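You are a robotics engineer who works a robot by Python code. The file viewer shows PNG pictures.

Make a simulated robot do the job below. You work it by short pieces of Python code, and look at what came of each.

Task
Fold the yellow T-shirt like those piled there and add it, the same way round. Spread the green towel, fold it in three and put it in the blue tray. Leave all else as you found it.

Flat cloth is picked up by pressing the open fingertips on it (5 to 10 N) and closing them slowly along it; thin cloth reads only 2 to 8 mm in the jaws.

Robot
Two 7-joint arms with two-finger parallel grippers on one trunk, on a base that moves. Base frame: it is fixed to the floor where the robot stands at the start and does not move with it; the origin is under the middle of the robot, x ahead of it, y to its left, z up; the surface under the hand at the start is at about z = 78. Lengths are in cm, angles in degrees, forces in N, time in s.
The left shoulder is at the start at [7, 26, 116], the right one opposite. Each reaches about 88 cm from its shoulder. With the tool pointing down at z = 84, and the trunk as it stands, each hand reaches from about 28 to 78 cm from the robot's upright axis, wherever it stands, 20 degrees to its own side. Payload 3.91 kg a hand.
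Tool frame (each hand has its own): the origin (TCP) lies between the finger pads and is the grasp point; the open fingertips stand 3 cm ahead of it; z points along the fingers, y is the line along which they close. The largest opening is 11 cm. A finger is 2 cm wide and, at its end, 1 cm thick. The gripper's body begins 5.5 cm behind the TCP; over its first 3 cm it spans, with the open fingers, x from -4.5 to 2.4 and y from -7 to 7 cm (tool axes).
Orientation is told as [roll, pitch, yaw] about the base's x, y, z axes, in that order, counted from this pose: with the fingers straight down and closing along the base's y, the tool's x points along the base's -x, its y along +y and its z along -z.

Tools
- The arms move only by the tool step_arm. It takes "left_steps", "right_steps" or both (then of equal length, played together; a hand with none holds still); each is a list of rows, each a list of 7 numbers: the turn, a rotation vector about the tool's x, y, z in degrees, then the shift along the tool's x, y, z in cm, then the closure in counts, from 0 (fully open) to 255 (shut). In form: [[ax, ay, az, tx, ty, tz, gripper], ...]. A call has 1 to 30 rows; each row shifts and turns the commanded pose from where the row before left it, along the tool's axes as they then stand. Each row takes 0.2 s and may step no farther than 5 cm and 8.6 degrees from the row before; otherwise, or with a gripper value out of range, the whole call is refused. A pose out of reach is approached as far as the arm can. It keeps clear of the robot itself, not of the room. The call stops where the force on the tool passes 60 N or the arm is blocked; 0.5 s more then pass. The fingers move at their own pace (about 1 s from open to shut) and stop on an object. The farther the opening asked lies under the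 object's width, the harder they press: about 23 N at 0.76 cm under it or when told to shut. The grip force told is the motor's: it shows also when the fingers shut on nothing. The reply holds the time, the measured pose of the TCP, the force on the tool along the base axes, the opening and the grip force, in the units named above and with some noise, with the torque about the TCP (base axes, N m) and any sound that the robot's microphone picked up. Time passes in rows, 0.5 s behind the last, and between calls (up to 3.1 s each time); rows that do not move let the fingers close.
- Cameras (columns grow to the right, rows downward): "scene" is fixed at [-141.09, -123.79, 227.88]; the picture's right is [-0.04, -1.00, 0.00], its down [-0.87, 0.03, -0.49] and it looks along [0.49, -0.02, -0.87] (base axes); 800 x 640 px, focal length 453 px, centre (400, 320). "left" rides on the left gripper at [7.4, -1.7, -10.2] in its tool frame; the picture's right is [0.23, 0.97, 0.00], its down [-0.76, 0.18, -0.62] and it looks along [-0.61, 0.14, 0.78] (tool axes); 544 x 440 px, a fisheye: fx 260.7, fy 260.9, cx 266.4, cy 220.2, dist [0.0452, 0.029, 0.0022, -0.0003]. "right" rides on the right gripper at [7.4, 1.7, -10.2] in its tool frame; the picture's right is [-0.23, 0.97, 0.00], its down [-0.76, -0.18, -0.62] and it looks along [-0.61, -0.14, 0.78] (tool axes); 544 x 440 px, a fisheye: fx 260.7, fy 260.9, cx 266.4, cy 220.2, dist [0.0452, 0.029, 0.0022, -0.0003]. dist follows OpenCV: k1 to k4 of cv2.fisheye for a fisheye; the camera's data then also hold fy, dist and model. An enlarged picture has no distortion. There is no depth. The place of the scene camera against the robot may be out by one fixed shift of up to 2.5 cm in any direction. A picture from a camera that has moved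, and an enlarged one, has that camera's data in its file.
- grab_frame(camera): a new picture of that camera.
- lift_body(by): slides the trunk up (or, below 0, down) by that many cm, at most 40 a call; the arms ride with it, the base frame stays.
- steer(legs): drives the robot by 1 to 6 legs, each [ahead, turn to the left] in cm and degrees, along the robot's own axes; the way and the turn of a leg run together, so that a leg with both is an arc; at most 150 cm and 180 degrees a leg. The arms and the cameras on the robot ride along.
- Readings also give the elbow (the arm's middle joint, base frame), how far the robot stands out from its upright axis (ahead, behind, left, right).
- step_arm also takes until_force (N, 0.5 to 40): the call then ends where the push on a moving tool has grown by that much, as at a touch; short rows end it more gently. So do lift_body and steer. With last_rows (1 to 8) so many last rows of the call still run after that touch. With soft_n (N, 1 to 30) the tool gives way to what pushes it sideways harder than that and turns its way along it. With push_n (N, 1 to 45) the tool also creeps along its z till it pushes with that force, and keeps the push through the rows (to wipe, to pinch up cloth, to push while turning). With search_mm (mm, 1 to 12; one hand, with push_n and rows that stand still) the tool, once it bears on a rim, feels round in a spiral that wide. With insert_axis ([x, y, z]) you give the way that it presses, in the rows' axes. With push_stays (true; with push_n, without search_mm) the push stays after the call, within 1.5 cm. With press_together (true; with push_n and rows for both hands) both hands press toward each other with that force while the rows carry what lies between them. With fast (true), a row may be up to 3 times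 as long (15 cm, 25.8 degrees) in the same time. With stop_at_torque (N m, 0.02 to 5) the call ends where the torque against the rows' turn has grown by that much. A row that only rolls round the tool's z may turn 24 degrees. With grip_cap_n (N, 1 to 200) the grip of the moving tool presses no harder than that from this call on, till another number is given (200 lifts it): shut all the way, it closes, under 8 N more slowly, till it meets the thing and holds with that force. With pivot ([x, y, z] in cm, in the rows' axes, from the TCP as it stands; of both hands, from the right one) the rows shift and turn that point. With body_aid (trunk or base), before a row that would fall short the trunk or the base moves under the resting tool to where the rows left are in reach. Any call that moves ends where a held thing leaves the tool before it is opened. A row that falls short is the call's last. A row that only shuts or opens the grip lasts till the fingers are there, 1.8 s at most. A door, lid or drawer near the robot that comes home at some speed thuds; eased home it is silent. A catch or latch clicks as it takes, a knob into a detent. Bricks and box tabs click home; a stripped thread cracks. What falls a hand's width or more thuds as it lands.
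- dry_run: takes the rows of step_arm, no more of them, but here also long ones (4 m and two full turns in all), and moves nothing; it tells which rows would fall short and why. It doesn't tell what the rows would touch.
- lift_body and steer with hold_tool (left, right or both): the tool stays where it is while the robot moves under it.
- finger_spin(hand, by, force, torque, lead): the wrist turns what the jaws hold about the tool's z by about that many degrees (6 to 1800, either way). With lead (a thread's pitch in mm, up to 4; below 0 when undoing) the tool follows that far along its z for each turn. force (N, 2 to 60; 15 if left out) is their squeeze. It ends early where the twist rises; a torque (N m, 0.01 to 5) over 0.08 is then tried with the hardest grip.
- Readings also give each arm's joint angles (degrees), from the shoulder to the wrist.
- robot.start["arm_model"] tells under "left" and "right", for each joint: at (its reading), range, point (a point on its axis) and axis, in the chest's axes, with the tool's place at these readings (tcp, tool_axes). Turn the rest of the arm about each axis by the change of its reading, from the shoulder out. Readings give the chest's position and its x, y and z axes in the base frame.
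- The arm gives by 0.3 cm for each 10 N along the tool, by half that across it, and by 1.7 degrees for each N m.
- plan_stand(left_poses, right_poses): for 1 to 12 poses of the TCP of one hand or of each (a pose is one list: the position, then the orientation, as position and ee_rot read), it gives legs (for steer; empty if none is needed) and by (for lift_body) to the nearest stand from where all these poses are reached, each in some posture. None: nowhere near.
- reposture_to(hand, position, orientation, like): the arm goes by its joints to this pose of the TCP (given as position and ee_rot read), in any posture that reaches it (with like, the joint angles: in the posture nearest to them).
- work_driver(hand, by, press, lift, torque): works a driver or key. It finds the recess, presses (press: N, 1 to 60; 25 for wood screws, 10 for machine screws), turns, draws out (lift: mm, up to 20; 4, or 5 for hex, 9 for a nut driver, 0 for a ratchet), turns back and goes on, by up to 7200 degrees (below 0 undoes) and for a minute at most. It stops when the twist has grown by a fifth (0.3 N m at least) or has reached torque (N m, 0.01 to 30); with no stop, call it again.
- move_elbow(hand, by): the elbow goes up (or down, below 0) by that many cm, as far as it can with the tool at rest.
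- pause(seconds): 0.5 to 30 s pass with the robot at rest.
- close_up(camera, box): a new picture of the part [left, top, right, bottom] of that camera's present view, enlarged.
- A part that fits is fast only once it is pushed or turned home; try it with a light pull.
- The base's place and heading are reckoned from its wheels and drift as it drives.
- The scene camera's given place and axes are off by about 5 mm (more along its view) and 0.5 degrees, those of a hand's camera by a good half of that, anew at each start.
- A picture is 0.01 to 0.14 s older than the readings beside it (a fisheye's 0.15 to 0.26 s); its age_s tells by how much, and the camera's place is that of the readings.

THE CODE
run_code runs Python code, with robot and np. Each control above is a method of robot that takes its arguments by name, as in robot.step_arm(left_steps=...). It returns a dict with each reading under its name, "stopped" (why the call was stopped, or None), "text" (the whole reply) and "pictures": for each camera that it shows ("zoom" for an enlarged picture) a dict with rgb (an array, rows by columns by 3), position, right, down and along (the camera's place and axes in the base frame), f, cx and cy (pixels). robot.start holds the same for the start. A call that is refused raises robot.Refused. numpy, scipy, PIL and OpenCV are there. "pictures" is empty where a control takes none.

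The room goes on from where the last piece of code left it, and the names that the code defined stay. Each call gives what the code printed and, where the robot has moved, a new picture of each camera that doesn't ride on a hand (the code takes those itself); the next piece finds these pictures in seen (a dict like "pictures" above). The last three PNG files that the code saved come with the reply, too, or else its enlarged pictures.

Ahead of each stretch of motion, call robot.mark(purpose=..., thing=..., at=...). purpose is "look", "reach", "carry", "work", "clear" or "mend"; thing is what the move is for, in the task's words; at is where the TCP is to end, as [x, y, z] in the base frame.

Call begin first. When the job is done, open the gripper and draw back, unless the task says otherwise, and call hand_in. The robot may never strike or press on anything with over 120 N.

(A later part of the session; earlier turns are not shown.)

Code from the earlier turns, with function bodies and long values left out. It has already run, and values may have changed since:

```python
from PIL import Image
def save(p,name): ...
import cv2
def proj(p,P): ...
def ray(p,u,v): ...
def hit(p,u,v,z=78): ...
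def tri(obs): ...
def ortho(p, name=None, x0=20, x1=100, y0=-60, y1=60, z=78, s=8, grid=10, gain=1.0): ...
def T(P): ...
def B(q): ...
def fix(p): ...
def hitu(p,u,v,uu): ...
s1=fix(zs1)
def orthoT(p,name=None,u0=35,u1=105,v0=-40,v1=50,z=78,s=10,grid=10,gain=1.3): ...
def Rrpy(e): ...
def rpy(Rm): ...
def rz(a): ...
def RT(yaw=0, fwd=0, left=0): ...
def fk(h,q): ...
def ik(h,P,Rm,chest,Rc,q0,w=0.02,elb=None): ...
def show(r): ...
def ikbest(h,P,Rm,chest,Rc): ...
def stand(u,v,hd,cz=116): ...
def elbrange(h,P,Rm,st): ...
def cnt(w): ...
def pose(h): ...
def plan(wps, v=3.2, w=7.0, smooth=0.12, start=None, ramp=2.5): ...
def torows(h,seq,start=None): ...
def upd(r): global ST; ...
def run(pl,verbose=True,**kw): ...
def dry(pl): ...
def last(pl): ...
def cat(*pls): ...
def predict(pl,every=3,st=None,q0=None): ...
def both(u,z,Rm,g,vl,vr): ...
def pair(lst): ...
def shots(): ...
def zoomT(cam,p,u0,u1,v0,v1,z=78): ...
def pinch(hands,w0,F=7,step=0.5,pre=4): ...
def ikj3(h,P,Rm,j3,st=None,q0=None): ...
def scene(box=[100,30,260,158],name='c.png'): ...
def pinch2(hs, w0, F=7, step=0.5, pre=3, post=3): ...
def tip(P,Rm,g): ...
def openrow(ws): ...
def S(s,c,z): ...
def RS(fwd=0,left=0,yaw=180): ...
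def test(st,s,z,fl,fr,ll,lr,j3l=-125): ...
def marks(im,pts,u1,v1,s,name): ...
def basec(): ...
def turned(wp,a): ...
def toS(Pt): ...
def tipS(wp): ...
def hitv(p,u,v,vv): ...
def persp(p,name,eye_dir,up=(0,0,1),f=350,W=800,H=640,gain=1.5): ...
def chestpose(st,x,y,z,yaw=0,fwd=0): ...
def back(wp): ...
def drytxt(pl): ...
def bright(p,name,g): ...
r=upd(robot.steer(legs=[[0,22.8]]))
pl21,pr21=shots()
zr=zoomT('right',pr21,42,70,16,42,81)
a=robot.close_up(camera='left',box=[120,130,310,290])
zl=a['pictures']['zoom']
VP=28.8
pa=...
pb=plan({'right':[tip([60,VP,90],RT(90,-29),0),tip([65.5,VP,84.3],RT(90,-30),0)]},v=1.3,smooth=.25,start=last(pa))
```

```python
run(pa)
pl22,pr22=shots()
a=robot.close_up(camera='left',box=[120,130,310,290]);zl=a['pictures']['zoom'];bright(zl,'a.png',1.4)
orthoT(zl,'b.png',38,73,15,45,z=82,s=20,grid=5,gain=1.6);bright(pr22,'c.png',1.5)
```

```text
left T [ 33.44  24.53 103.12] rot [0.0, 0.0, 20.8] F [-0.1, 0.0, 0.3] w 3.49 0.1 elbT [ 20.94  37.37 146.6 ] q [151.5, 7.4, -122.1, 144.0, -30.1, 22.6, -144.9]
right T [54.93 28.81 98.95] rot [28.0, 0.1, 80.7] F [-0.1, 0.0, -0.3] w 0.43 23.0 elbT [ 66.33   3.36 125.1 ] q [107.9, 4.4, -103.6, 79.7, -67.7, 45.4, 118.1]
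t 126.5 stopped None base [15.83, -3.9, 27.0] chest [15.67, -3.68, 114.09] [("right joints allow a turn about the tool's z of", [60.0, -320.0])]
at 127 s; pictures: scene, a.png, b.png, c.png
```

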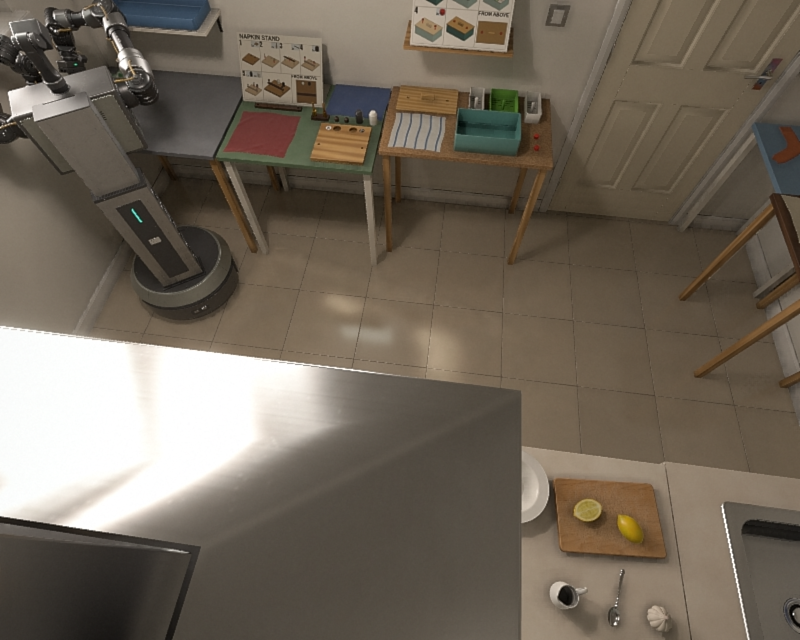

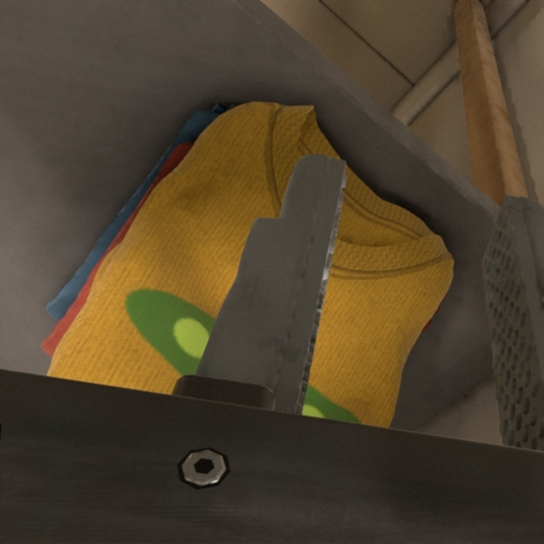

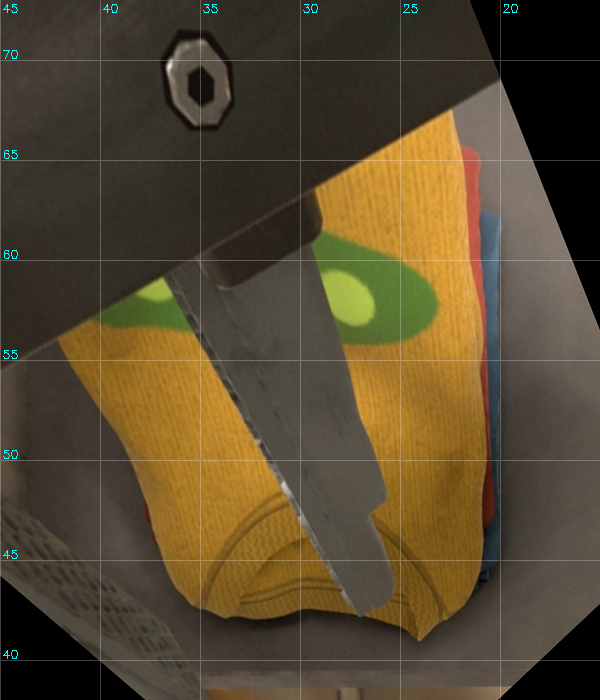

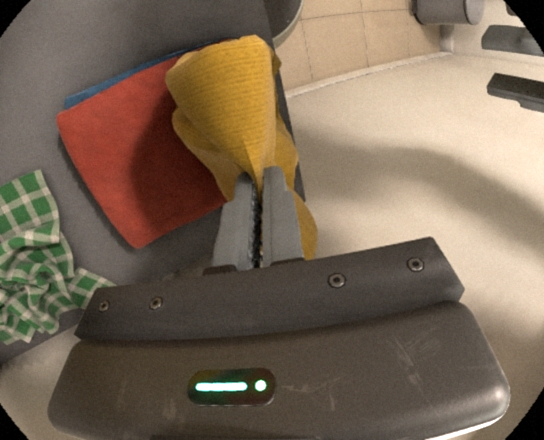

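```python
pb=plan({'right':[tip([58,VP,95.3],RT(90,-28),0),tip([62,VP,90.5],RT(90,-28),0),tip([65,VP,85.3],RT(90,-28),0)]},v=1.2,smooth=.25)
dry(pb);run(pb)
pl23,pr23=shots()
a=robot.close_up(camera='left',box=[120,130,310,290]);zl=a['pictures']['zoom'];bright(zl,'a.png',1.4)
orthoT(zl,'b.png',38,73,15,45,z=83,s=20,grid=5,gain=1.6);bright(pr23,'c.png',1.5)
```

```text
16 rows: every row is in reach
left T [ 33.44  24.53 103.12] rot [0.0, 0.0, 20.8] F [0.1, 0.2, 0.2] w 3.49 0.1 elbT [ 20.94  37.37 146.6 ] q [151.6, 7.4, -122.1, 144.0, -30.1, 22.7, -144.9]
right T [66.35 28.86 87.9 ] rot [28.1, 0.1, 80.8] F [-0.3, -0.2, 0.2] w 0.43 22.6 elbT [ 65.38   6.65 118.7 ] q [99.9, -1.5, -127.7, 53.5, -59.8, 57.9, 97.3]
t 131.7 stopped None base [15.83, -3.9, 27.0] chest [15.67, -3.68, 114.07] [("right joints allow a turn about the tool's z of", [90.0, -300.0])]
at 132 s; pictures: scene, a.png, b.png, c.png
```

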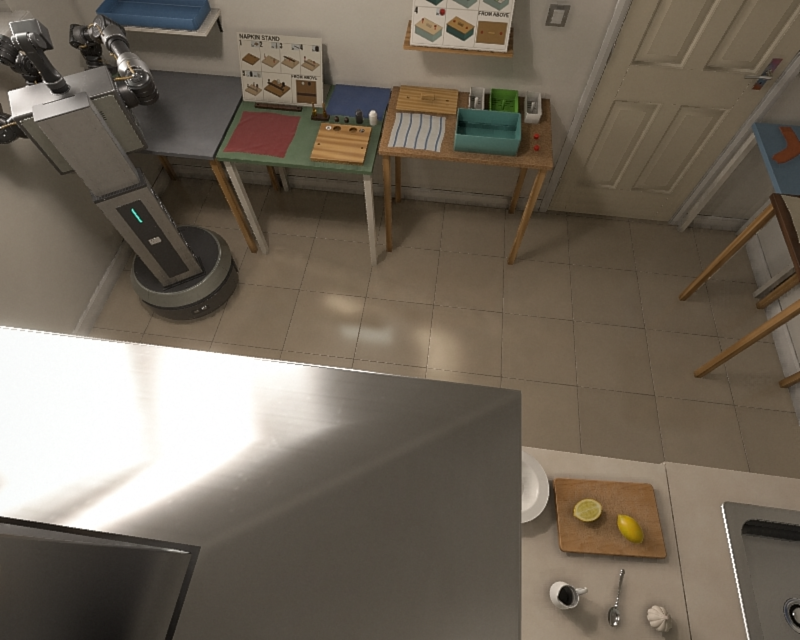

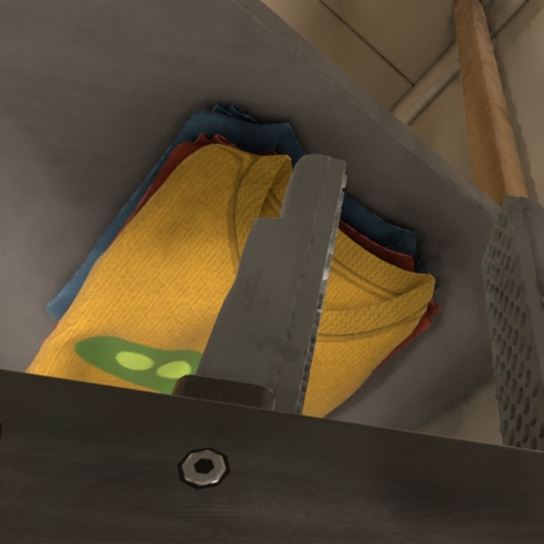

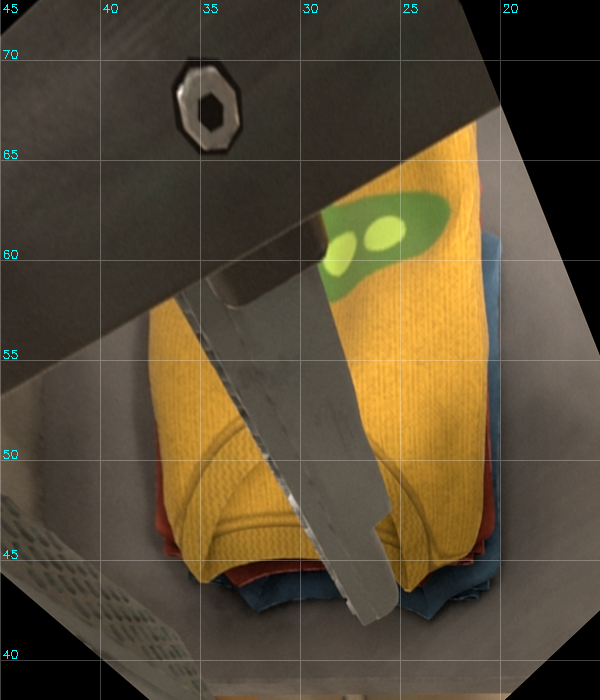

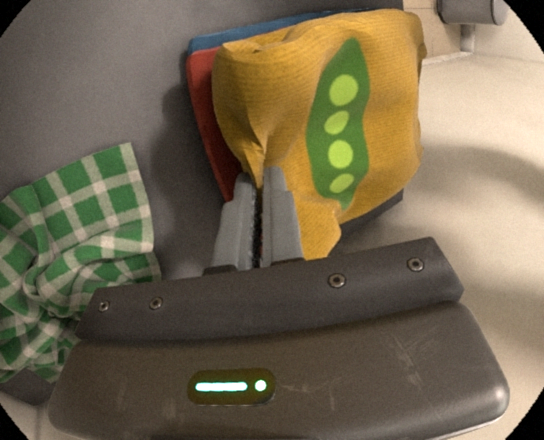

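```python
pa=plan({'right':[tip([66,VP,83.4],RT(90,-28),0)]},v=0.8)
po={'right':[(pa['right'][-1][0],pa['right'][-1][1],0),(pa['right'][-1][0],pa['right'][-1][1],2.4)]}
run(cat(pa,po))
robot.mark(purpose='clear',thing='yellow T-shirt',at=list(map(float,B([66,27,95]))))
pb=plan({'right':[tip([68,VP,84],RT(90,-22),3),tip([70.3,VP,85.5],RT(90,-12),3),tip([69,VP,90],RT(90,-6),4),tip([63,VP-1,94],RT(90,0),6)]},v=1.5,w=4,smooth=.25)
dry(pb);predict(pb,4);run(pb)
pl24,pr24=shots()
a=robot.close_up(camera='left',box=[120,130,310,290]);zl=a['pictures']['zoom'];bright(zl,'a.png',1.4)
bright(pr24,'b.png',1.5);orthoT(pr24,'c.png',38,73,15,45,z=83,s=20,grid=5,gain=1.6)
```

```text
left T [ 33.45  24.57 103.1 ] rot [0.0, 0.0, 20.7] F [0.2, 0.0, 0.1] w 3.49 0.0 elbT [ 20.94  37.37 146.6 ] q [151.6, 7.4, -122.1, 144.0, -30.1, 22.7, -144.9]
right T [67.47 28.78 86.03] rot [28.1, -0.1, 80.8] F [0.0, -0.1, 0.4] w 2.43 0.0 elbT [ 65.09   7.21 117.2 ] q [97.8, -2.5, -130.6, 49.6, -58.3, 59.7, 95.6]
t 133.4 stopped None base [15.83, -3.9, 27.0] chest [15.69, -3.64, 114.07] [('left_mean force', [-0.02, 0.02, 0.22]), ('right_mean force', [-0.19, -0.02, 0.89]), ("right joints allow a turn about the tool's z of", [100.0, -290.0])]
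14 rows: every row is in reach
r 0 [67.9 28.8 86.2] [  98.   -2. -131.   50.  -58.   58.   96.] err 0.0 elb [ 65.   7. 118.] wr [ 76.  29. 103.]
r 4 [70.6 28.8 88.7] [ 104.   -1. -129.   58.  -60.   44.   99.] err 0.0 elb [ 65.   6. 121.] wr [ 75.  29. 107.]
r 8 [68.  28.6 93.7] [ 111.    1. -123.   71.  -64.   35.  108.] err 0.0 elb [ 65.   5. 126.] wr [ 70.  29. 113.]
r 12 [63.5 27.9 96.7] [ 116.    1. -117.   83.  -66.   29.  118.] err 0.0 elb [ 64.   4. 129.] wr [ 64.  28. 116.]
r 13 [63.  27.8 97. ] [ 116.    1. -117.   84.  -66.   28.  119.] err 0.0 elb [ 64.   4. 130.] wr [ 63.  28. 116.]
left T [ 33.43  24.52 103.13] rot [0.0, 0.0, 20.8] F [0.1, 0.0, 0.3] w 3.49 0.0 elbT [ 20.84  37.36 146.6 ] q [151.7, 7.5, -122.0, 144.0, -30.1, 22.8, -145.0]
right T [62.9  27.78 97.05] rot [-0.1, -0.1, 80.3] F [0.4, -0.1, -0.2] w 5.9 0.1 elbT [ 63.91   3.88 129.3 ] q [115.8, 1.2, -115.8, 84.4, -67.5, 27.9, 119.1]
t 136.8 stopped None base [15.83, -3.9, 27.0] chest [15.66, -3.68, 114.02] [("right joints allow a turn about the tool's z of", [50.0, -310.0])]
at 137 s; pictures: scene, a.png, b.png, c.png
```

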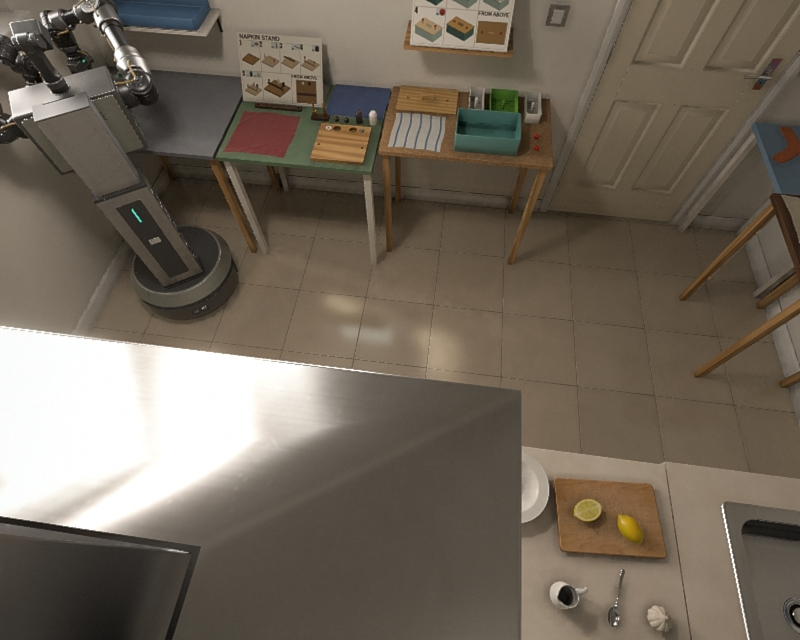

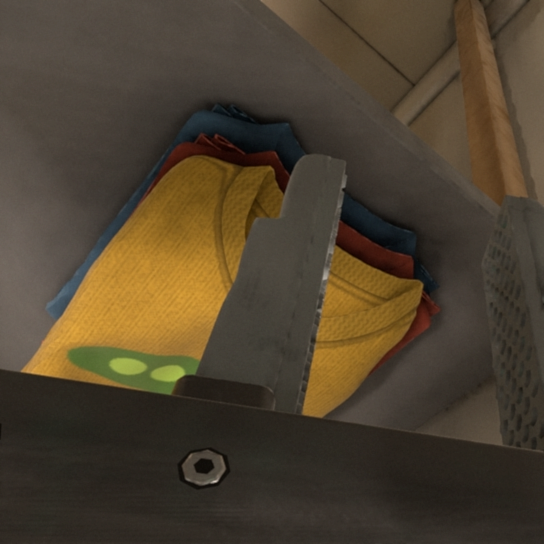

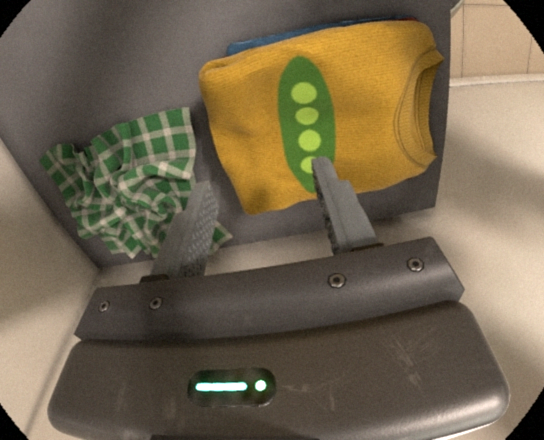

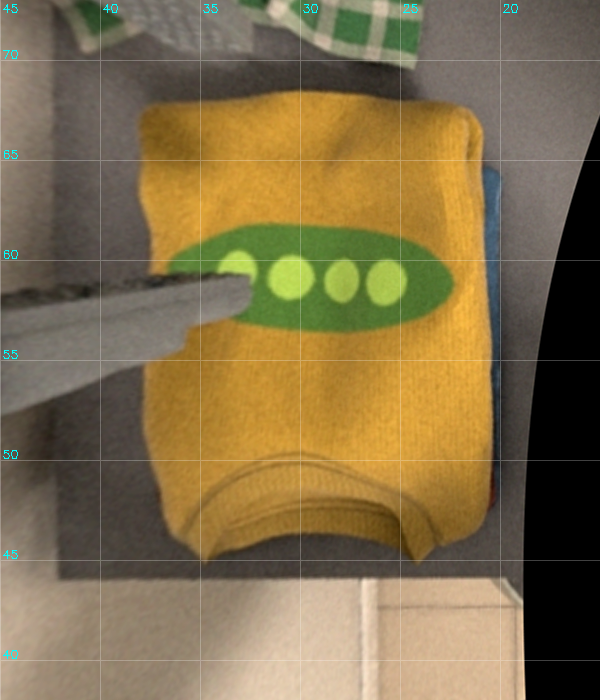

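```python
zr=zoomT('right',pr24,43,70,18,40,83);bright(zr,'a.png',1.3)
zl=robot.close_up(camera='left',box=[120,150,290,290])['pictures']['zoom'];bright(zl,'b.png',1.4)
ims=[np.concatenate([orthoT(q,None,42,70,18,40,z=zz,s=14,grid=5,gain=1.5) for zz in (82.5,84,85.5)],1) for q in (zl,zr)]
Image.fromarray(np.concatenate(ims,0)).save('c.png')
```

```text
at 137 s; pictures: a.png, b.png, c.png
```

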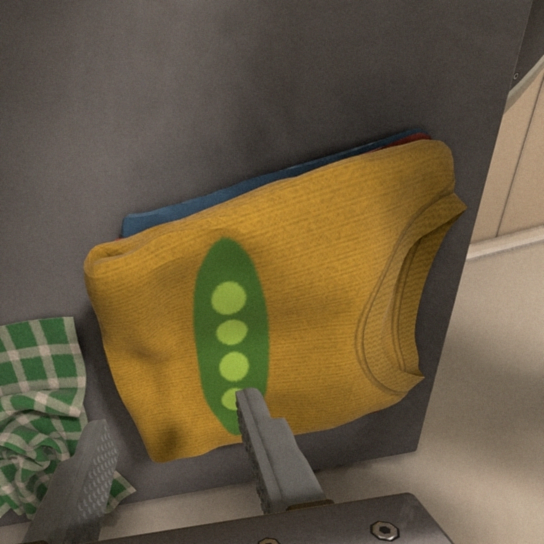

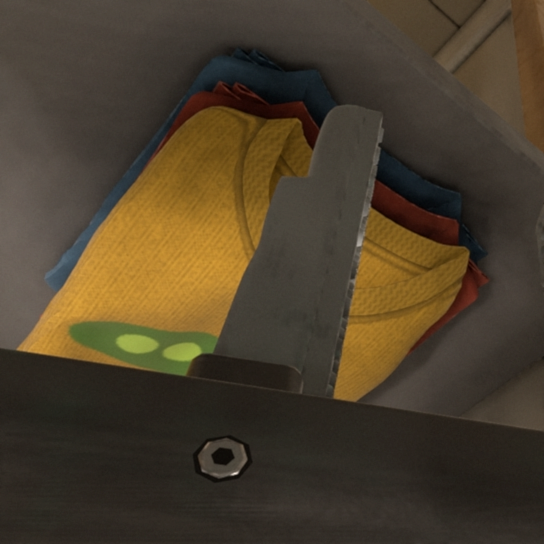

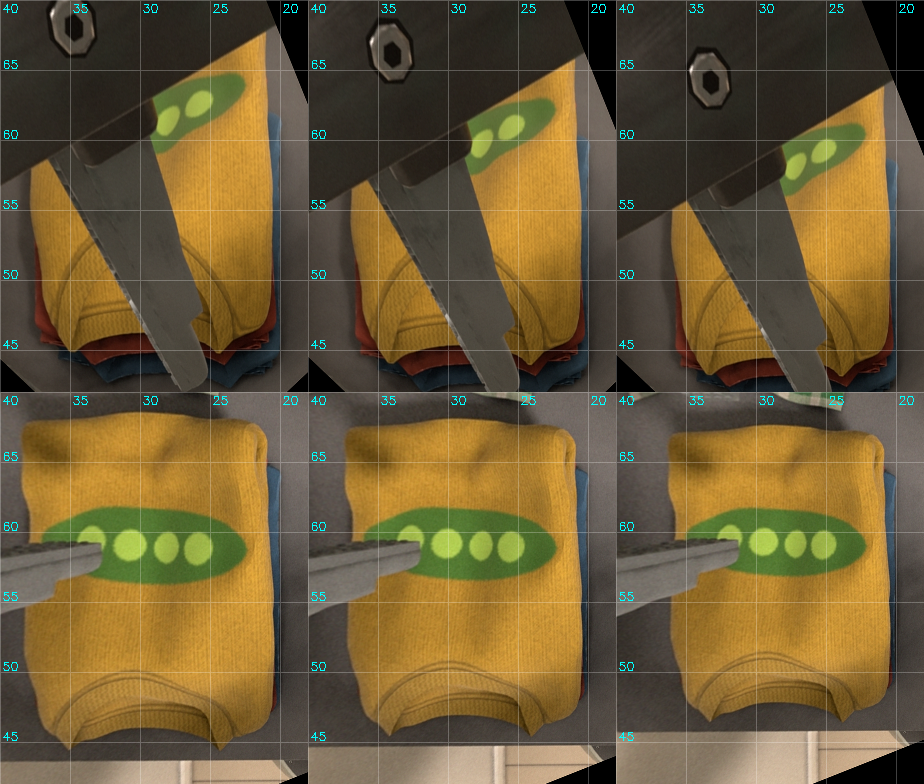

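```python
robot.mark(purpose='work',thing='yellow T-shirt',at=list(map(float,B([55.3,25,85.5]))))
run(plan({'right':[tip([55.3,25,88.5],RT(90),7),tip([55.3,25,85],RT(90),7)]},v=2.5,smooth=.2))
run(plan({'right':[tip([55.3,25,81.6],RT(90),7)]},v=0.5,ramp=1),until_force=8)
```

```text
left T [ 33.43  24.54 103.11] rot [0.0, 0.0, 20.8] F [0.3, 0.1, 0.1] w 3.49 0.0 elbT [ 20.84  37.36 146.6 ] q [151.6, 7.5, -122.1, 144.0, -30.1, 22.8, -144.9]
right T [55.28 25.01 88.03] rot [-0.2, 0.0, 80.8] F [0.2, 0.2, 0.5] w 6.8 0.2 elbT [ 65.18   5.4  123.8 ] q [106.9, 0.5, -113.6, 100.5, -64.2, 12.4, 135.0]
t 138.9 stopped None base [15.83, -3.9, 27.0] chest [15.67, -3.67, 114.03] [("right joints allow a turn about the tool's z of", [40.0, -320.0])]
left T [ 33.41  24.52 103.11] rot [0.0, 0.0, 20.8] F [0.1, 0.0, 0.2] w 3.49 0.1 elbT [ 20.84  37.36 146.6 ] q [151.6, 7.5, -122.1, 144.0, -30.1, 22.8, -144.9]
right T [55.34 25.07 86.37] rot [-0.2, 0.0, 80.7] F [-0.5, -0.5, 4.6] w 7.03 0.1 elbT [ 65.33   5.73 122.5 ] q [104.8, 0.2, -114.3, 99.5, -63.9, 10.7, 134.4]
t 140.6 stopped stopped in row 6 (right hand): the force on the tool changed by as much as was asked; the commanded pose now lies on the row's line, as far along as the tool got base [15.83, -3.9, 27.0] chest [15.64, -3.69, 114.02] [("right joints allow a turn about the tool's z of", [40.0, -320.0]), ('stopped in row 6 (right hand)', "the force on the tool changed by as much as was asked; the commanded pose now lies on the row's line, as far along as the tool got")]
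STOPPED time: 140.6
left_position: [36.93, 18.8, 103.11]
left_ee_rot: [0.0, 0.0, 20.8]
left_wrist_force: [0.1, 0.0, 0.2]
left_ft_torque: [0.0, 0.02, 0.0]
left_grip_width: 3.49
left_finger_force: 0.1
left_joint angles: [151.6, 7.5, -122.1, 144.0, -30.1, 22.8, -144.9]
left_elbow: [26.6, 33.5, 146.6]
right_position: [58.66, 15.8, 86.37]
right_ee_rot: [-0.2, 0.0, 80.7]
right_wrist_force: [-0.5, -0.5, 4.6]
right_ft_torque: [-0.01, 0.01, -0.04]
right_grip_width: 7.03
right_finger_force: 0.1
right_joint angles: [104.8, 0.2, -114.3, 99.5, -63.9, 10.7, 134.4]
right_elbow: [65.4, -4.9, 122.5]
right joints allow a turn about the tool's z of: [40.0, -320.0]
trunk travel left (down, up): [-65.1, 28.9]
robot x, y, heading: [15.83, -3.9, 27.0]
stands out: [53.0, 28.0, 37.0, 33.0]
chest position: [15.64, -3.69, 114.02]
chest axes: [[0.8942, 0.4476, 0.0002], [-0.4476, 0.8942, -0.0001], [-0.0002, 0.0, 1.0]]
stopped in row 6 (right hand): the force on the tool changed by as much as was asked; the commanded pose now lies on the row's line, as far along as the tool got
at 141 s; pictures: scene
```

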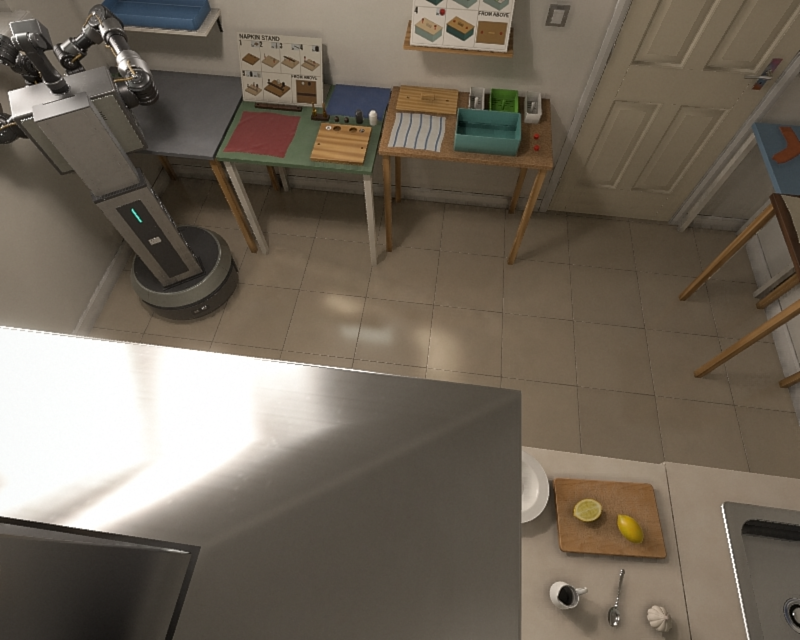

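```python
bright(robot.grab_frame(camera='right')['pictures']['right'],'c.png',1.4)
run(plan({'right':[tip([55.3,25,87.5],RT(90),7),tip([55.3,32.3,89],RT(90),7)]},v=2.5,smooth=.15))
pl25,pr25=shots()
zr2=zoomT('right',pr25,43,70,18,40,83);bright(zr2,'a.png',1.3)
zl2_=robot.close_up(camera='left',box=[120,150,290,290])['pictures']['zoom']
Image.fromarray(np.clip(np.concatenate([zl['rgb'],zl2_['rgb']],1)*1.4,0,255).astype(np.uint8)).save('b.png')
def peas(p):
    im=p['rgb'].astype(float);r_,g_,b_=im[...,0],im[...,1],im[...,2]
    m=((g_>r_*1.02)&(g_>b_*1.7)&(g_>np.percentile(g_[(g_>r_*1.02)&(g_>b_*1.5)],65))).astype(np.uint8)
    m=cv2.morphologyEx(m,cv2.MORPH_OPEN,np.ones((5,5)));n,l,s_,c_=cv2.connectedComponentsWithStats(m)
    return [(np.round(c_[i]),s_[i,4]) for i in range(1,n) if s_[i,4]>100]
print(peas(zl),peas(zl2_),peas(zr),peas(zr2))
```

```text
left T [ 33.42  24.54 103.12] rot [0.0, 0.0, 20.7] F [0.4, 0.4, 0.4] w 3.49 0.1 elbT [ 20.84  37.36 146.6 ] q [151.7, 7.5, -122.0, 144.0, -30.1, 22.8, -144.9]
right T [55.28 32.21 91.85] rot [0.4, 0.2, 80.7] F [0.4, 0.1, 0.1] w 7.04 0.1 elbT [ 60.67   9.43 125.  ] q [109.0, -8.5, -112.4, 81.1, -67.7, 22.8, 126.2]
t 142.4 stopped None base [15.83, -3.9, 27.0] chest [15.66, -3.65, 114.03] [("right joints allow a turn about the tool's z of", [50.0, -180.0])]
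[(array([136., 343.]), np.int32(748)), (array([182., 352.]), np.int32(641))] [(array([137., 335.]), np.int32(909)), (array([183., 349.]), np.int32(701))] [(array([228., 297.]), np.int32(998)), (array([236., 353.]), np.int32(2417)), (array([229., 398.]), np.int32(317)), (array([225., 419.]), np.int32(194))] [(array([257., 269.]), np.int32(1947)), (array([291., 341.]), np.int32(3914))]
at 142 s; pictures: scene, c.png, a.png, b.png
```

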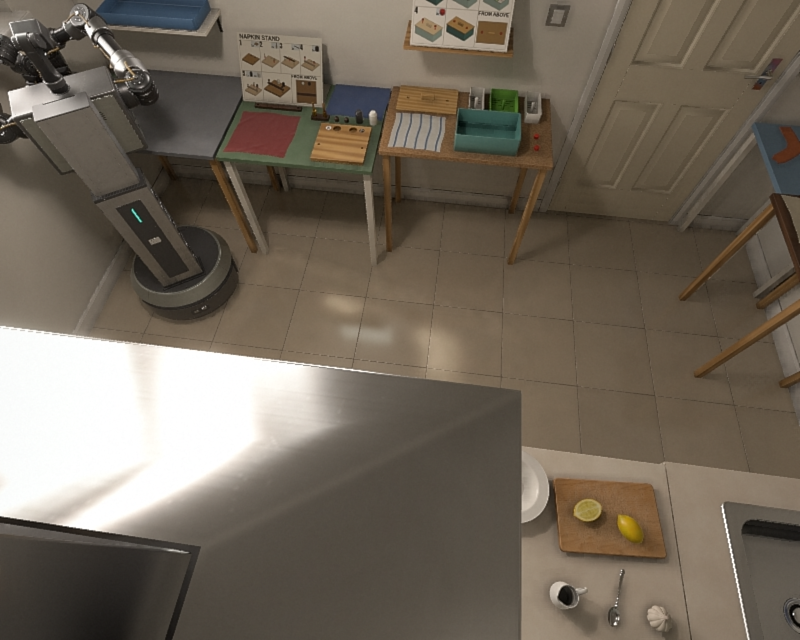

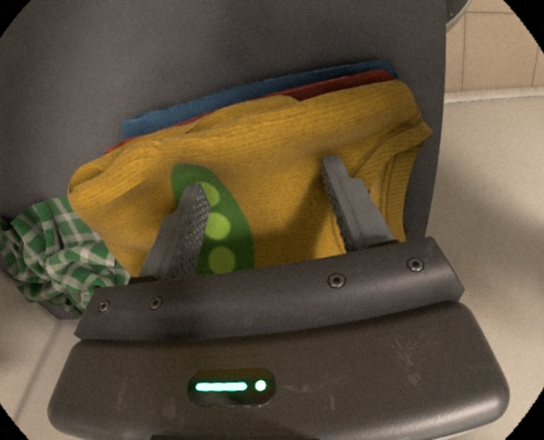

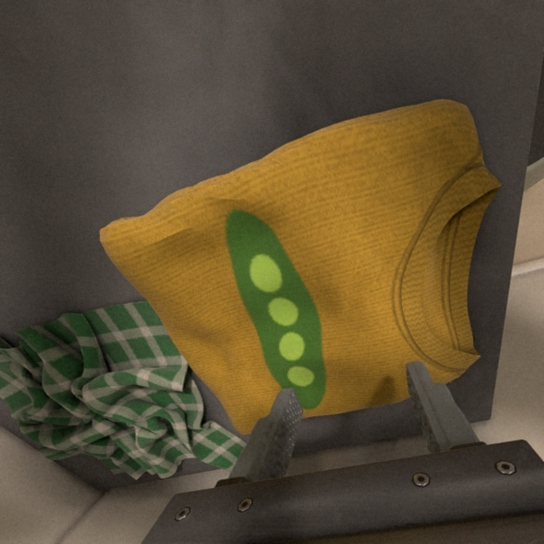

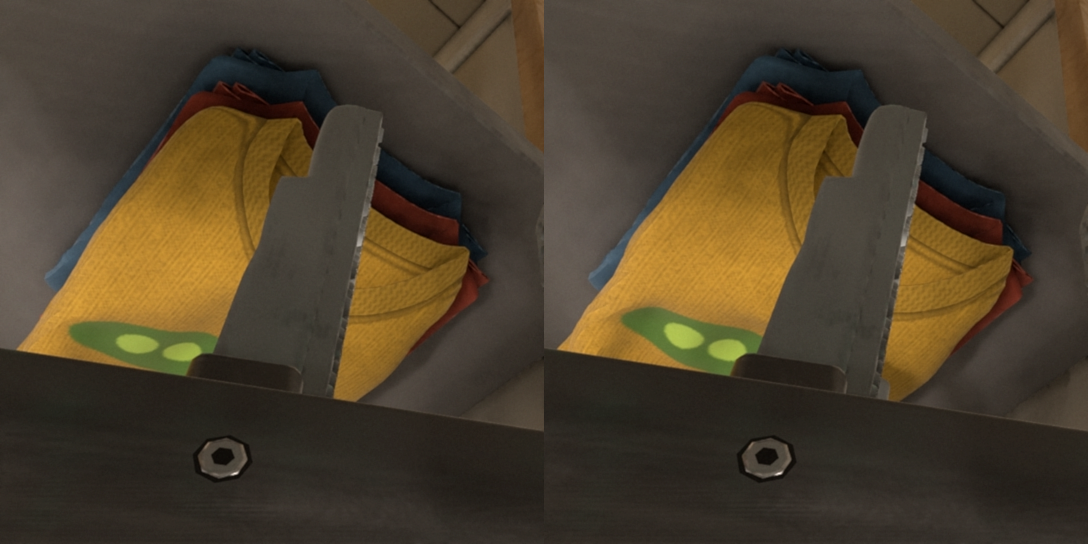

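```python
robot.mark(purpose='look',thing='yellow T-shirt',at=list(map(float,B([57,9,84]))))
pa=plan({'right':[tip([56.5,17,89.5],RT(90,0,15),11),tip([57.5,11,81],RT(90,0,28),11)]},v=3,smooth=.2)
dry(pa);run(pa)
pl26,pr26=shots();bright(pr26,'a.png',1.4)
zr3_=zoomT('right',pr26,43,70,19,26,82.5);bright(zr3_,'b.png',1.6)
```

```text
11 rows: every row is in reach
left T [ 33.42  24.55 103.12] rot [-0.1, 0.0, 20.8] F [0.4, 0.2, 0.2] w 3.49 0.0 elbT [ 20.74  37.34 146.5 ] q [151.8, 7.6, -122.0, 144.0, -30.1, 23.0, -145.0]
right T [57.57  9.66 83.61] rot [-0.4, -28.1, 80.8] F [0.0, 0.3, 0.5] w 10.81 0.0 elbT [ 74.95 -17.72 114.4 ] q [93.2, 39.7, -114.0, 138.9, -49.2, -32.3, 122.5]
t 145.1 stopped None base [15.83, -3.9, 27.0] chest [15.65, -3.65, 113.94] [("right joints allow a turn about the tool's z of", [50.0, -290.0])]
at 145 s; pictures: scene, a.png, b.png
```

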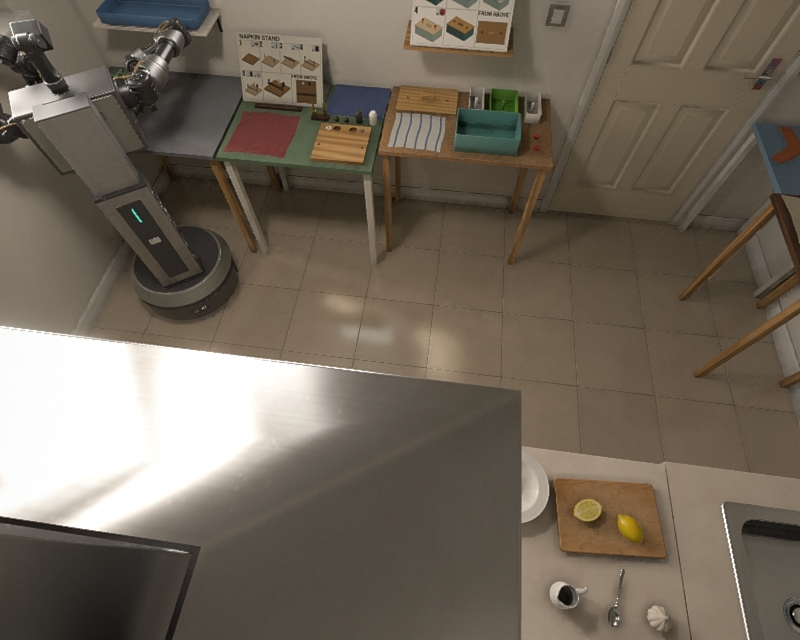

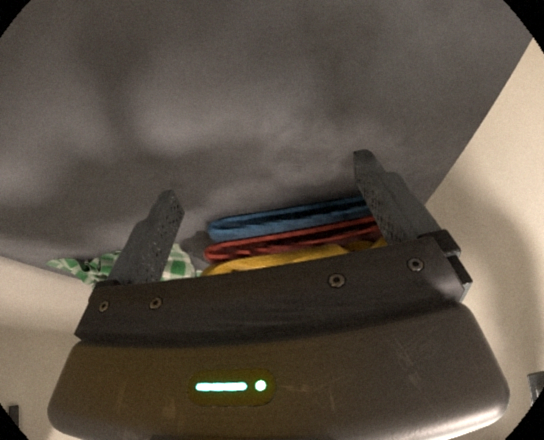

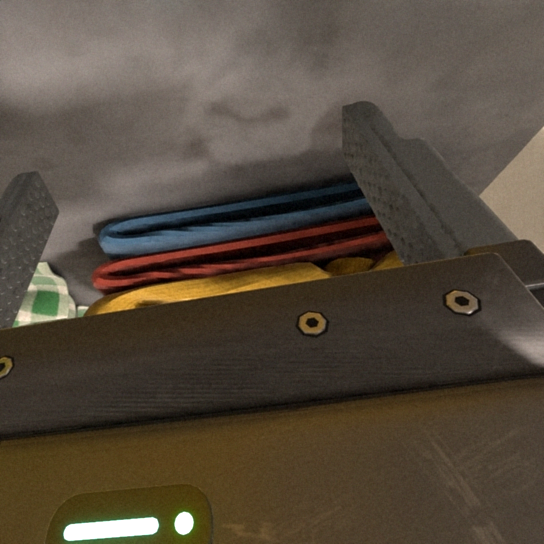

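```python
pa=plan({'right':[tip([56.5,16,85],RT(90,0,24),11)]},v=2)
predict(pa,1)
for j3 in (-114,-105,-95): print(ikj3('right',*pa['right'][-1][:2],j3))
```

```text
r 0 [57.4 10.3 84.1] [  95.   38. -114.  139.  -50.  -31.  125.] err 0.0 elb [ 75. -17. 115.] wr [ 57.   1. 101.]
r 1 [57.2 11.5 85.1] [  97.   35. -114.  138.  -52.  -29.  129.] err 0.0 elb [ 75. -15. 117.] wr [ 57.   3. 102.]
r 2 [56.9 13.  86.3] [  99.   32. -113.  137.  -53.  -26.  133.] err 0.0 elb [ 74. -12. 118.] wr [ 57.   5. 103.]
r 3 [56.6 14.2 87.3] [ 101.   29. -112.  135.  -54.  -23.  135.] err 0.0 elb [ 74. -11. 120.] wr [ 57.   6. 105.]
r 4 [56.5 14.8 87.7] [ 102.   28. -112.  135.  -55.  -21.  137.] err 0.0 elb [ 74. -10. 120.] wr [ 57.   7. 105.]
(array([ 104.,   27., -114.,  135.,  -53.,  -21.,  136.]), np.float64(0.0), array([ 73., -10., 121.]))
(array([  98.,   29., -105.,  135.,  -61.,  -21.,  137.]), np.float64(0.0), array([ 74., -11., 118.]))
(array([ 91.,  30., -95., 135., -70., -21., 137.]), np.float64(0.0), array([ 74., -11., 114.]))
at 145 s; pictures: none, as the robot has not moved
```

```python
run(pa)
pl26,pr26=shots()
w_=persp(pr26,'a.png',[0.05,1,-.5],f=520,gain=1.5)
zr3_=zoomT('right',pr26,43,70,19,26,83);w2=persp(zr3_,'b.png',[0.08,1,-.5],f=650,gain=1.7)
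```

```text
left T [ 33.45  24.52 103.12] rot [0.0, 0.0, 20.7] F [0.2, 0.1, 0.4] w 3.49 0.0 elbT [ 20.74  37.34 146.5 ] q [151.8, 7.5, -122.0, 143.9, -30.1, 23.0, -145.0]
right T [56.51 14.7  87.72] rot [0.3, -24.3, 80.7] F [0.2, 0.2, 0.2] w 10.81 0.0 elbT [ 73.67 -10.53 119.9 ] q [101.7, 28.3, -111.1, 134.7, -54.9, -21.3, 136.1]
t 146.4 stopped None base [15.83, -3.9, 27.0] chest [15.68, -3.69, 113.95] [("right joints allow a turn about the tool's z of", [30.0, -300.0])]
at 146 s; pictures: scene, a.png, b.png
```

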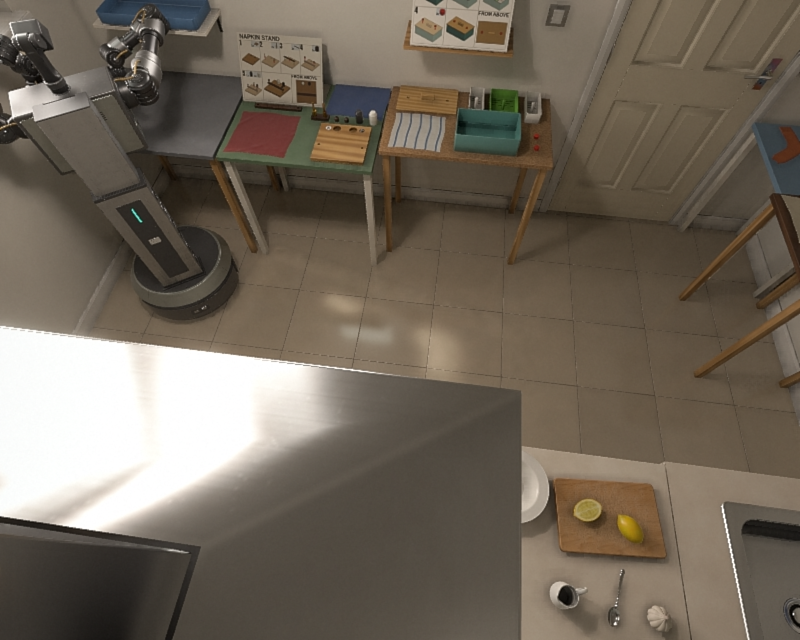

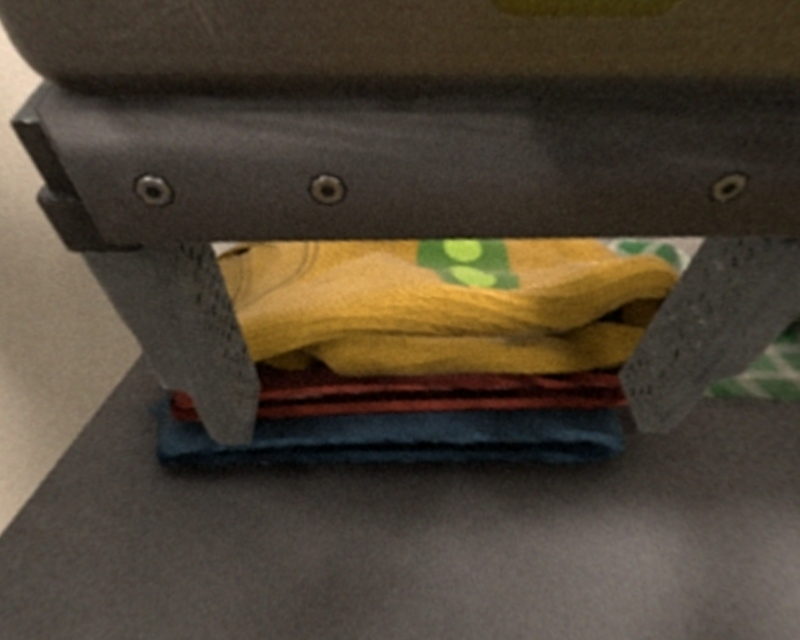

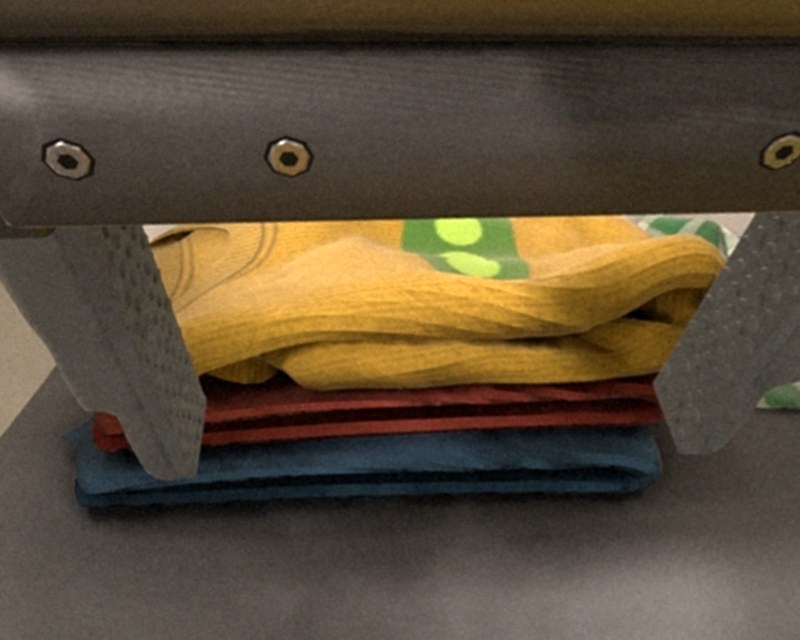

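```python
for n,uv,vv in [('far corner top',(700,238),21.5),('far',(725,270),21.5),('top mid',(540,290),21.8),('top',(400,285),22),('hump',(360,238),24),('low end',(310,387),21),('lump',(250,382),23),('red top',(450,392),20.6),('blue bot',(400,492),19.8),('near',(200,370),21.5)]:
    print(n,T(hitv(w2,*uv,vv)))
```

```text
far corner top [65.23 21.5  87.57]
far [66.25 21.5  86.51]
top mid [60.59 21.8  85.9 ]
top [56.25 22.   86.14]
hump [55.1  24.   86.98]
low end [53.38 21.   83.23]
lump [51.2  23.   82.28]
red top [57.69 20.6  83.08]
blue bot [56.08 19.8  79.91]
near [50.01 21.5  83.71]
at 146 s; pictures: none, as the robot has not moved
```

```python
orthoT(pr24,'a.png',65,105,15,50,z=79,s=20,grid=5,gain=1.7)
orthoT(s1,'b.png',65,105,15,50,z=79,s=20,grid=5,gain=1.7)
orthoT(zr2,'c.png',65,105,15,50,z=79,s=20,grid=5,gain=1.7)
```

```text
at 146 s; pictures: a.png, b.png, c.png
```

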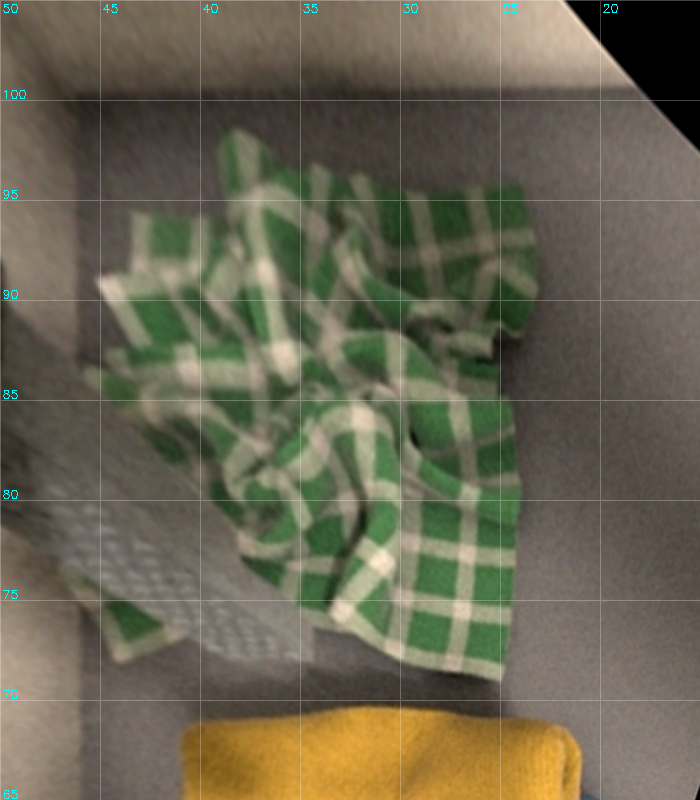

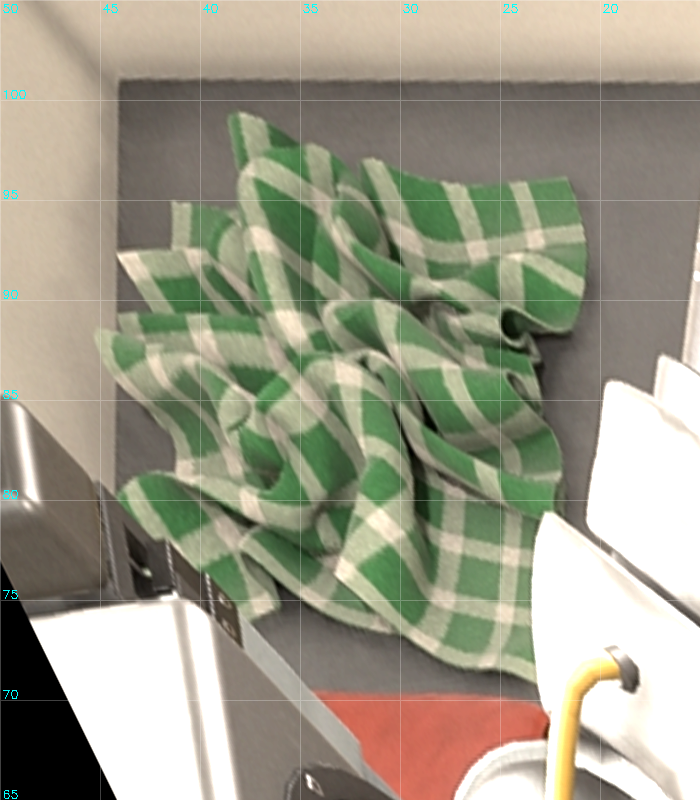

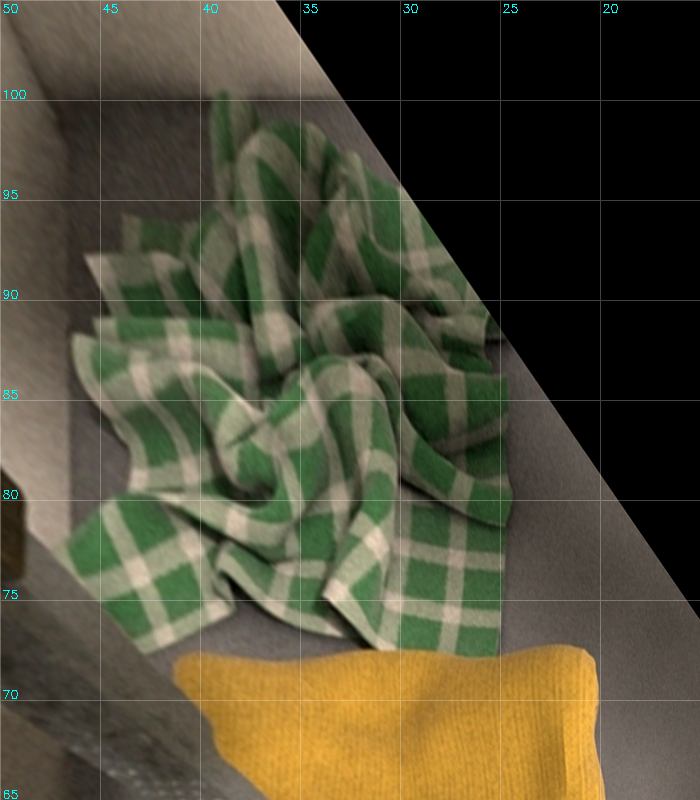

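```python
robot.mark(purpose='work',thing='yellow T-shirt',at=list(map(float,B([64.6,29.3,86]))))
pa=plan({'right':[tip([59,21,91],RT(125,0,12),11),tip([64.6,29.3,91],RT(180),11),tip([64.6,29.3,86],RT(180),11)]},v=3,w=8,smooth=.2)
dry(pa);predict(pa,3)
```

```text
15 rows: every row is in reach
r 0 [56.7 15.2 88.3] [ 103.   28. -111.  133.  -55.  -19.  133.] err 0.0 elb [ 74. -10. 121.] wr [ 57.   8. 106.]
r 3 [58.2 18.6 92. ] [ 109.   21. -109.  123.  -59.   -2.  112.] err 0.0 elb [ 72.  -7. 125.] wr [ 59.  13. 110.]
r 6 [60.3 22.4 93.9] [ 113.   15. -111.  109.  -61.   10.   84.] err 0.0 elb [ 69.  -3. 127.] wr [ 61.  19. 113.]
r 9 [62.6 26.1 94. ] [ 114.    7. -117.   94.  -60.   21.   54.] err 0.0 elb [ 66.   1. 128.] wr [ 63.  25. 113.]
r 12 [64.6 29.2 92.6] [ 114.   -2. -125.   80.  -58.   30.   29.] err 0.0 elb [ 63.   6. 128.] wr [ 65.  29. 112.]
r 14 [64.6 29.3 89. ] [ 110.   -3. -127.   79.  -56.   26.   29.] err 0.0 elb [ 64.   7. 125.] wr [ 65.  29. 108.]
at 146 s; pictures: scene
```

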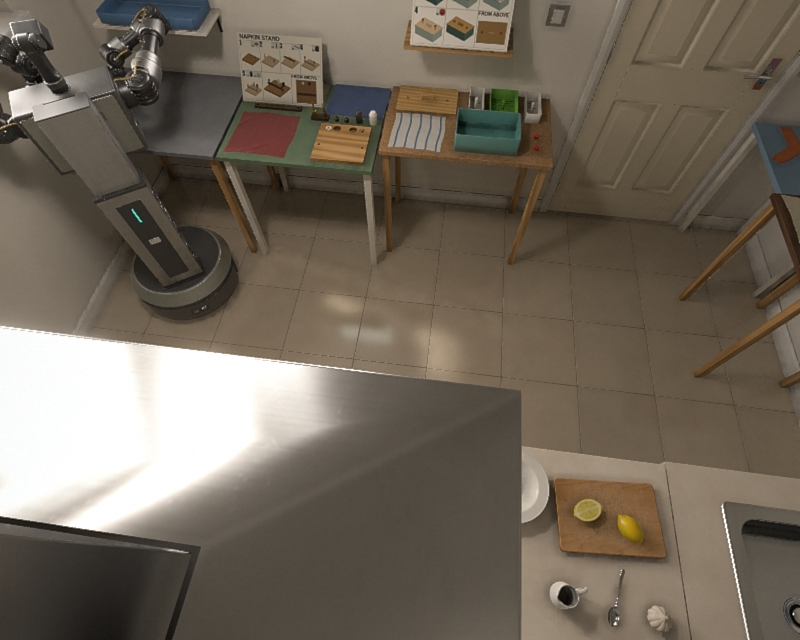

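```python
run(pa,verbose=False)
r=run(plan({'right':[tip([64.6,29.3,82.2],RT(180),11)]},v=0.5,ramp=1),until_force=7,verbose=False) if False else upd(robot.step_arm(right_steps=torows('right',plan({'right':[tip([64.6,29.3,82.2],RT(180),11)]},v=0.5,ramp=1)['right']),until_force=7))
show(r)
robot.mark(purpose='reach',thing='green towel',at=list(map(float,B([92.5,25.5,80.7]))))
pb=plan({'right':[tip([64.6,29.3,88],RT(180,3),10),tip([72,28,89.5],RT(180,18),7),tip([78,27,88.5],RT(180,28),5)]},v=2.8,smooth=.2)
dry(pb);predict(pb,3);run(pb)
pl27,pr27=shots();bright(pr27,'a.png',1.5)
orthoT(pr27,'b.png',60,105,15,50,z=79,s=18,grid=5,gain=1.8)
bright(robot.close_up(camera='left',box=[120,150,290,290])['pictures']['zoom'],'c.png',1.4)
```

```text
left T [ 33.43  24.52 103.11] rot [0.0, 0.0, 20.7] F [0.5, 0.2, 0.3] w 3.49 0.0 elbT [ 20.84  37.36 146.6 ] q [151.6, 7.5, -122.1, 144.0, -30.1, 22.8, -144.9]
right T [64.67 29.32 86.27] rot [0.2, 0.0, 170.6] F [0.1, 0.0, 3.8] w 10.81 0.1 elbT [ 64.1    7.05 122.7 ] q [106.0, -2.9, -125.7, 77.1, -57.5, 23.4, 27.7]
t 152.1 stopped stopped in row 8 (right hand): the force on the tool changed by as much as was asked; the commanded pose now lies on the row's line, as far along as the tool got base [15.83, -3.9, 27.0] chest [15.66, -3.68, 114.03] [("right joints allow a turn about the tool's z of", [150.0, -210.0]), ('stopped in row 8 (right hand)', "the force on the tool changed by as much as was asked; the commanded pose now lies on the row's line, as far along as the tool got")]
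8 rows: every row is in reach
r 0 [64.6 29.3 87.3] [ 107.   -3. -125.   78.  -58.   24.   28.] err 0.0 elb [ 64.   7. 123.] wr [ 64.  29. 106.]
r 3 [68.4 28.5 91.8] [ 113.   -3. -127.   81.  -61.   19.   29.] err 0.0 elb [ 63.   6. 127.] wr [ 64.  29. 110.]
r 6 [75.6 27.2 91.4] [ 113.   -4. -135.   79.  -61.    8.   27.] err 0.0 elb [ 63.   7. 127.] wr [ 67.  27. 108.]
r 7 [76.6 27.  91.1] [ 113.   -4. -136.   79.  -61.    6.   27.] err 0.0 elb [ 63.   7. 127.] wr [ 68.  27. 108.]
left T [ 33.45  24.53 103.12] rot [0.0, 0.0, 20.8] F [0.2, 0.4, 0.4] w 3.49 0.0 elbT [ 20.94  37.37 146.6 ] q [151.6, 7.4, -122.1, 144.0, -30.1, 22.7, -144.9]
right T [76.58 26.97 91.04] rot [0.0, 28.1, 171.1] F [0.6, 0.2, 0.1] w 4.99 0.1 elbT [ 63.85   6.1  125.7 ] q [111.0, -2.4, -131.9, 78.3, -64.2, 3.3, 24.6]
t 154.1 stopped None base [15.83, -3.9, 27.0] chest [15.68, -3.68, 114.08] [("right joints allow a turn about the tool's z of", [150.0, -200.0])]
at 154 s; pictures: scene, a.png, b.png, c.png
```

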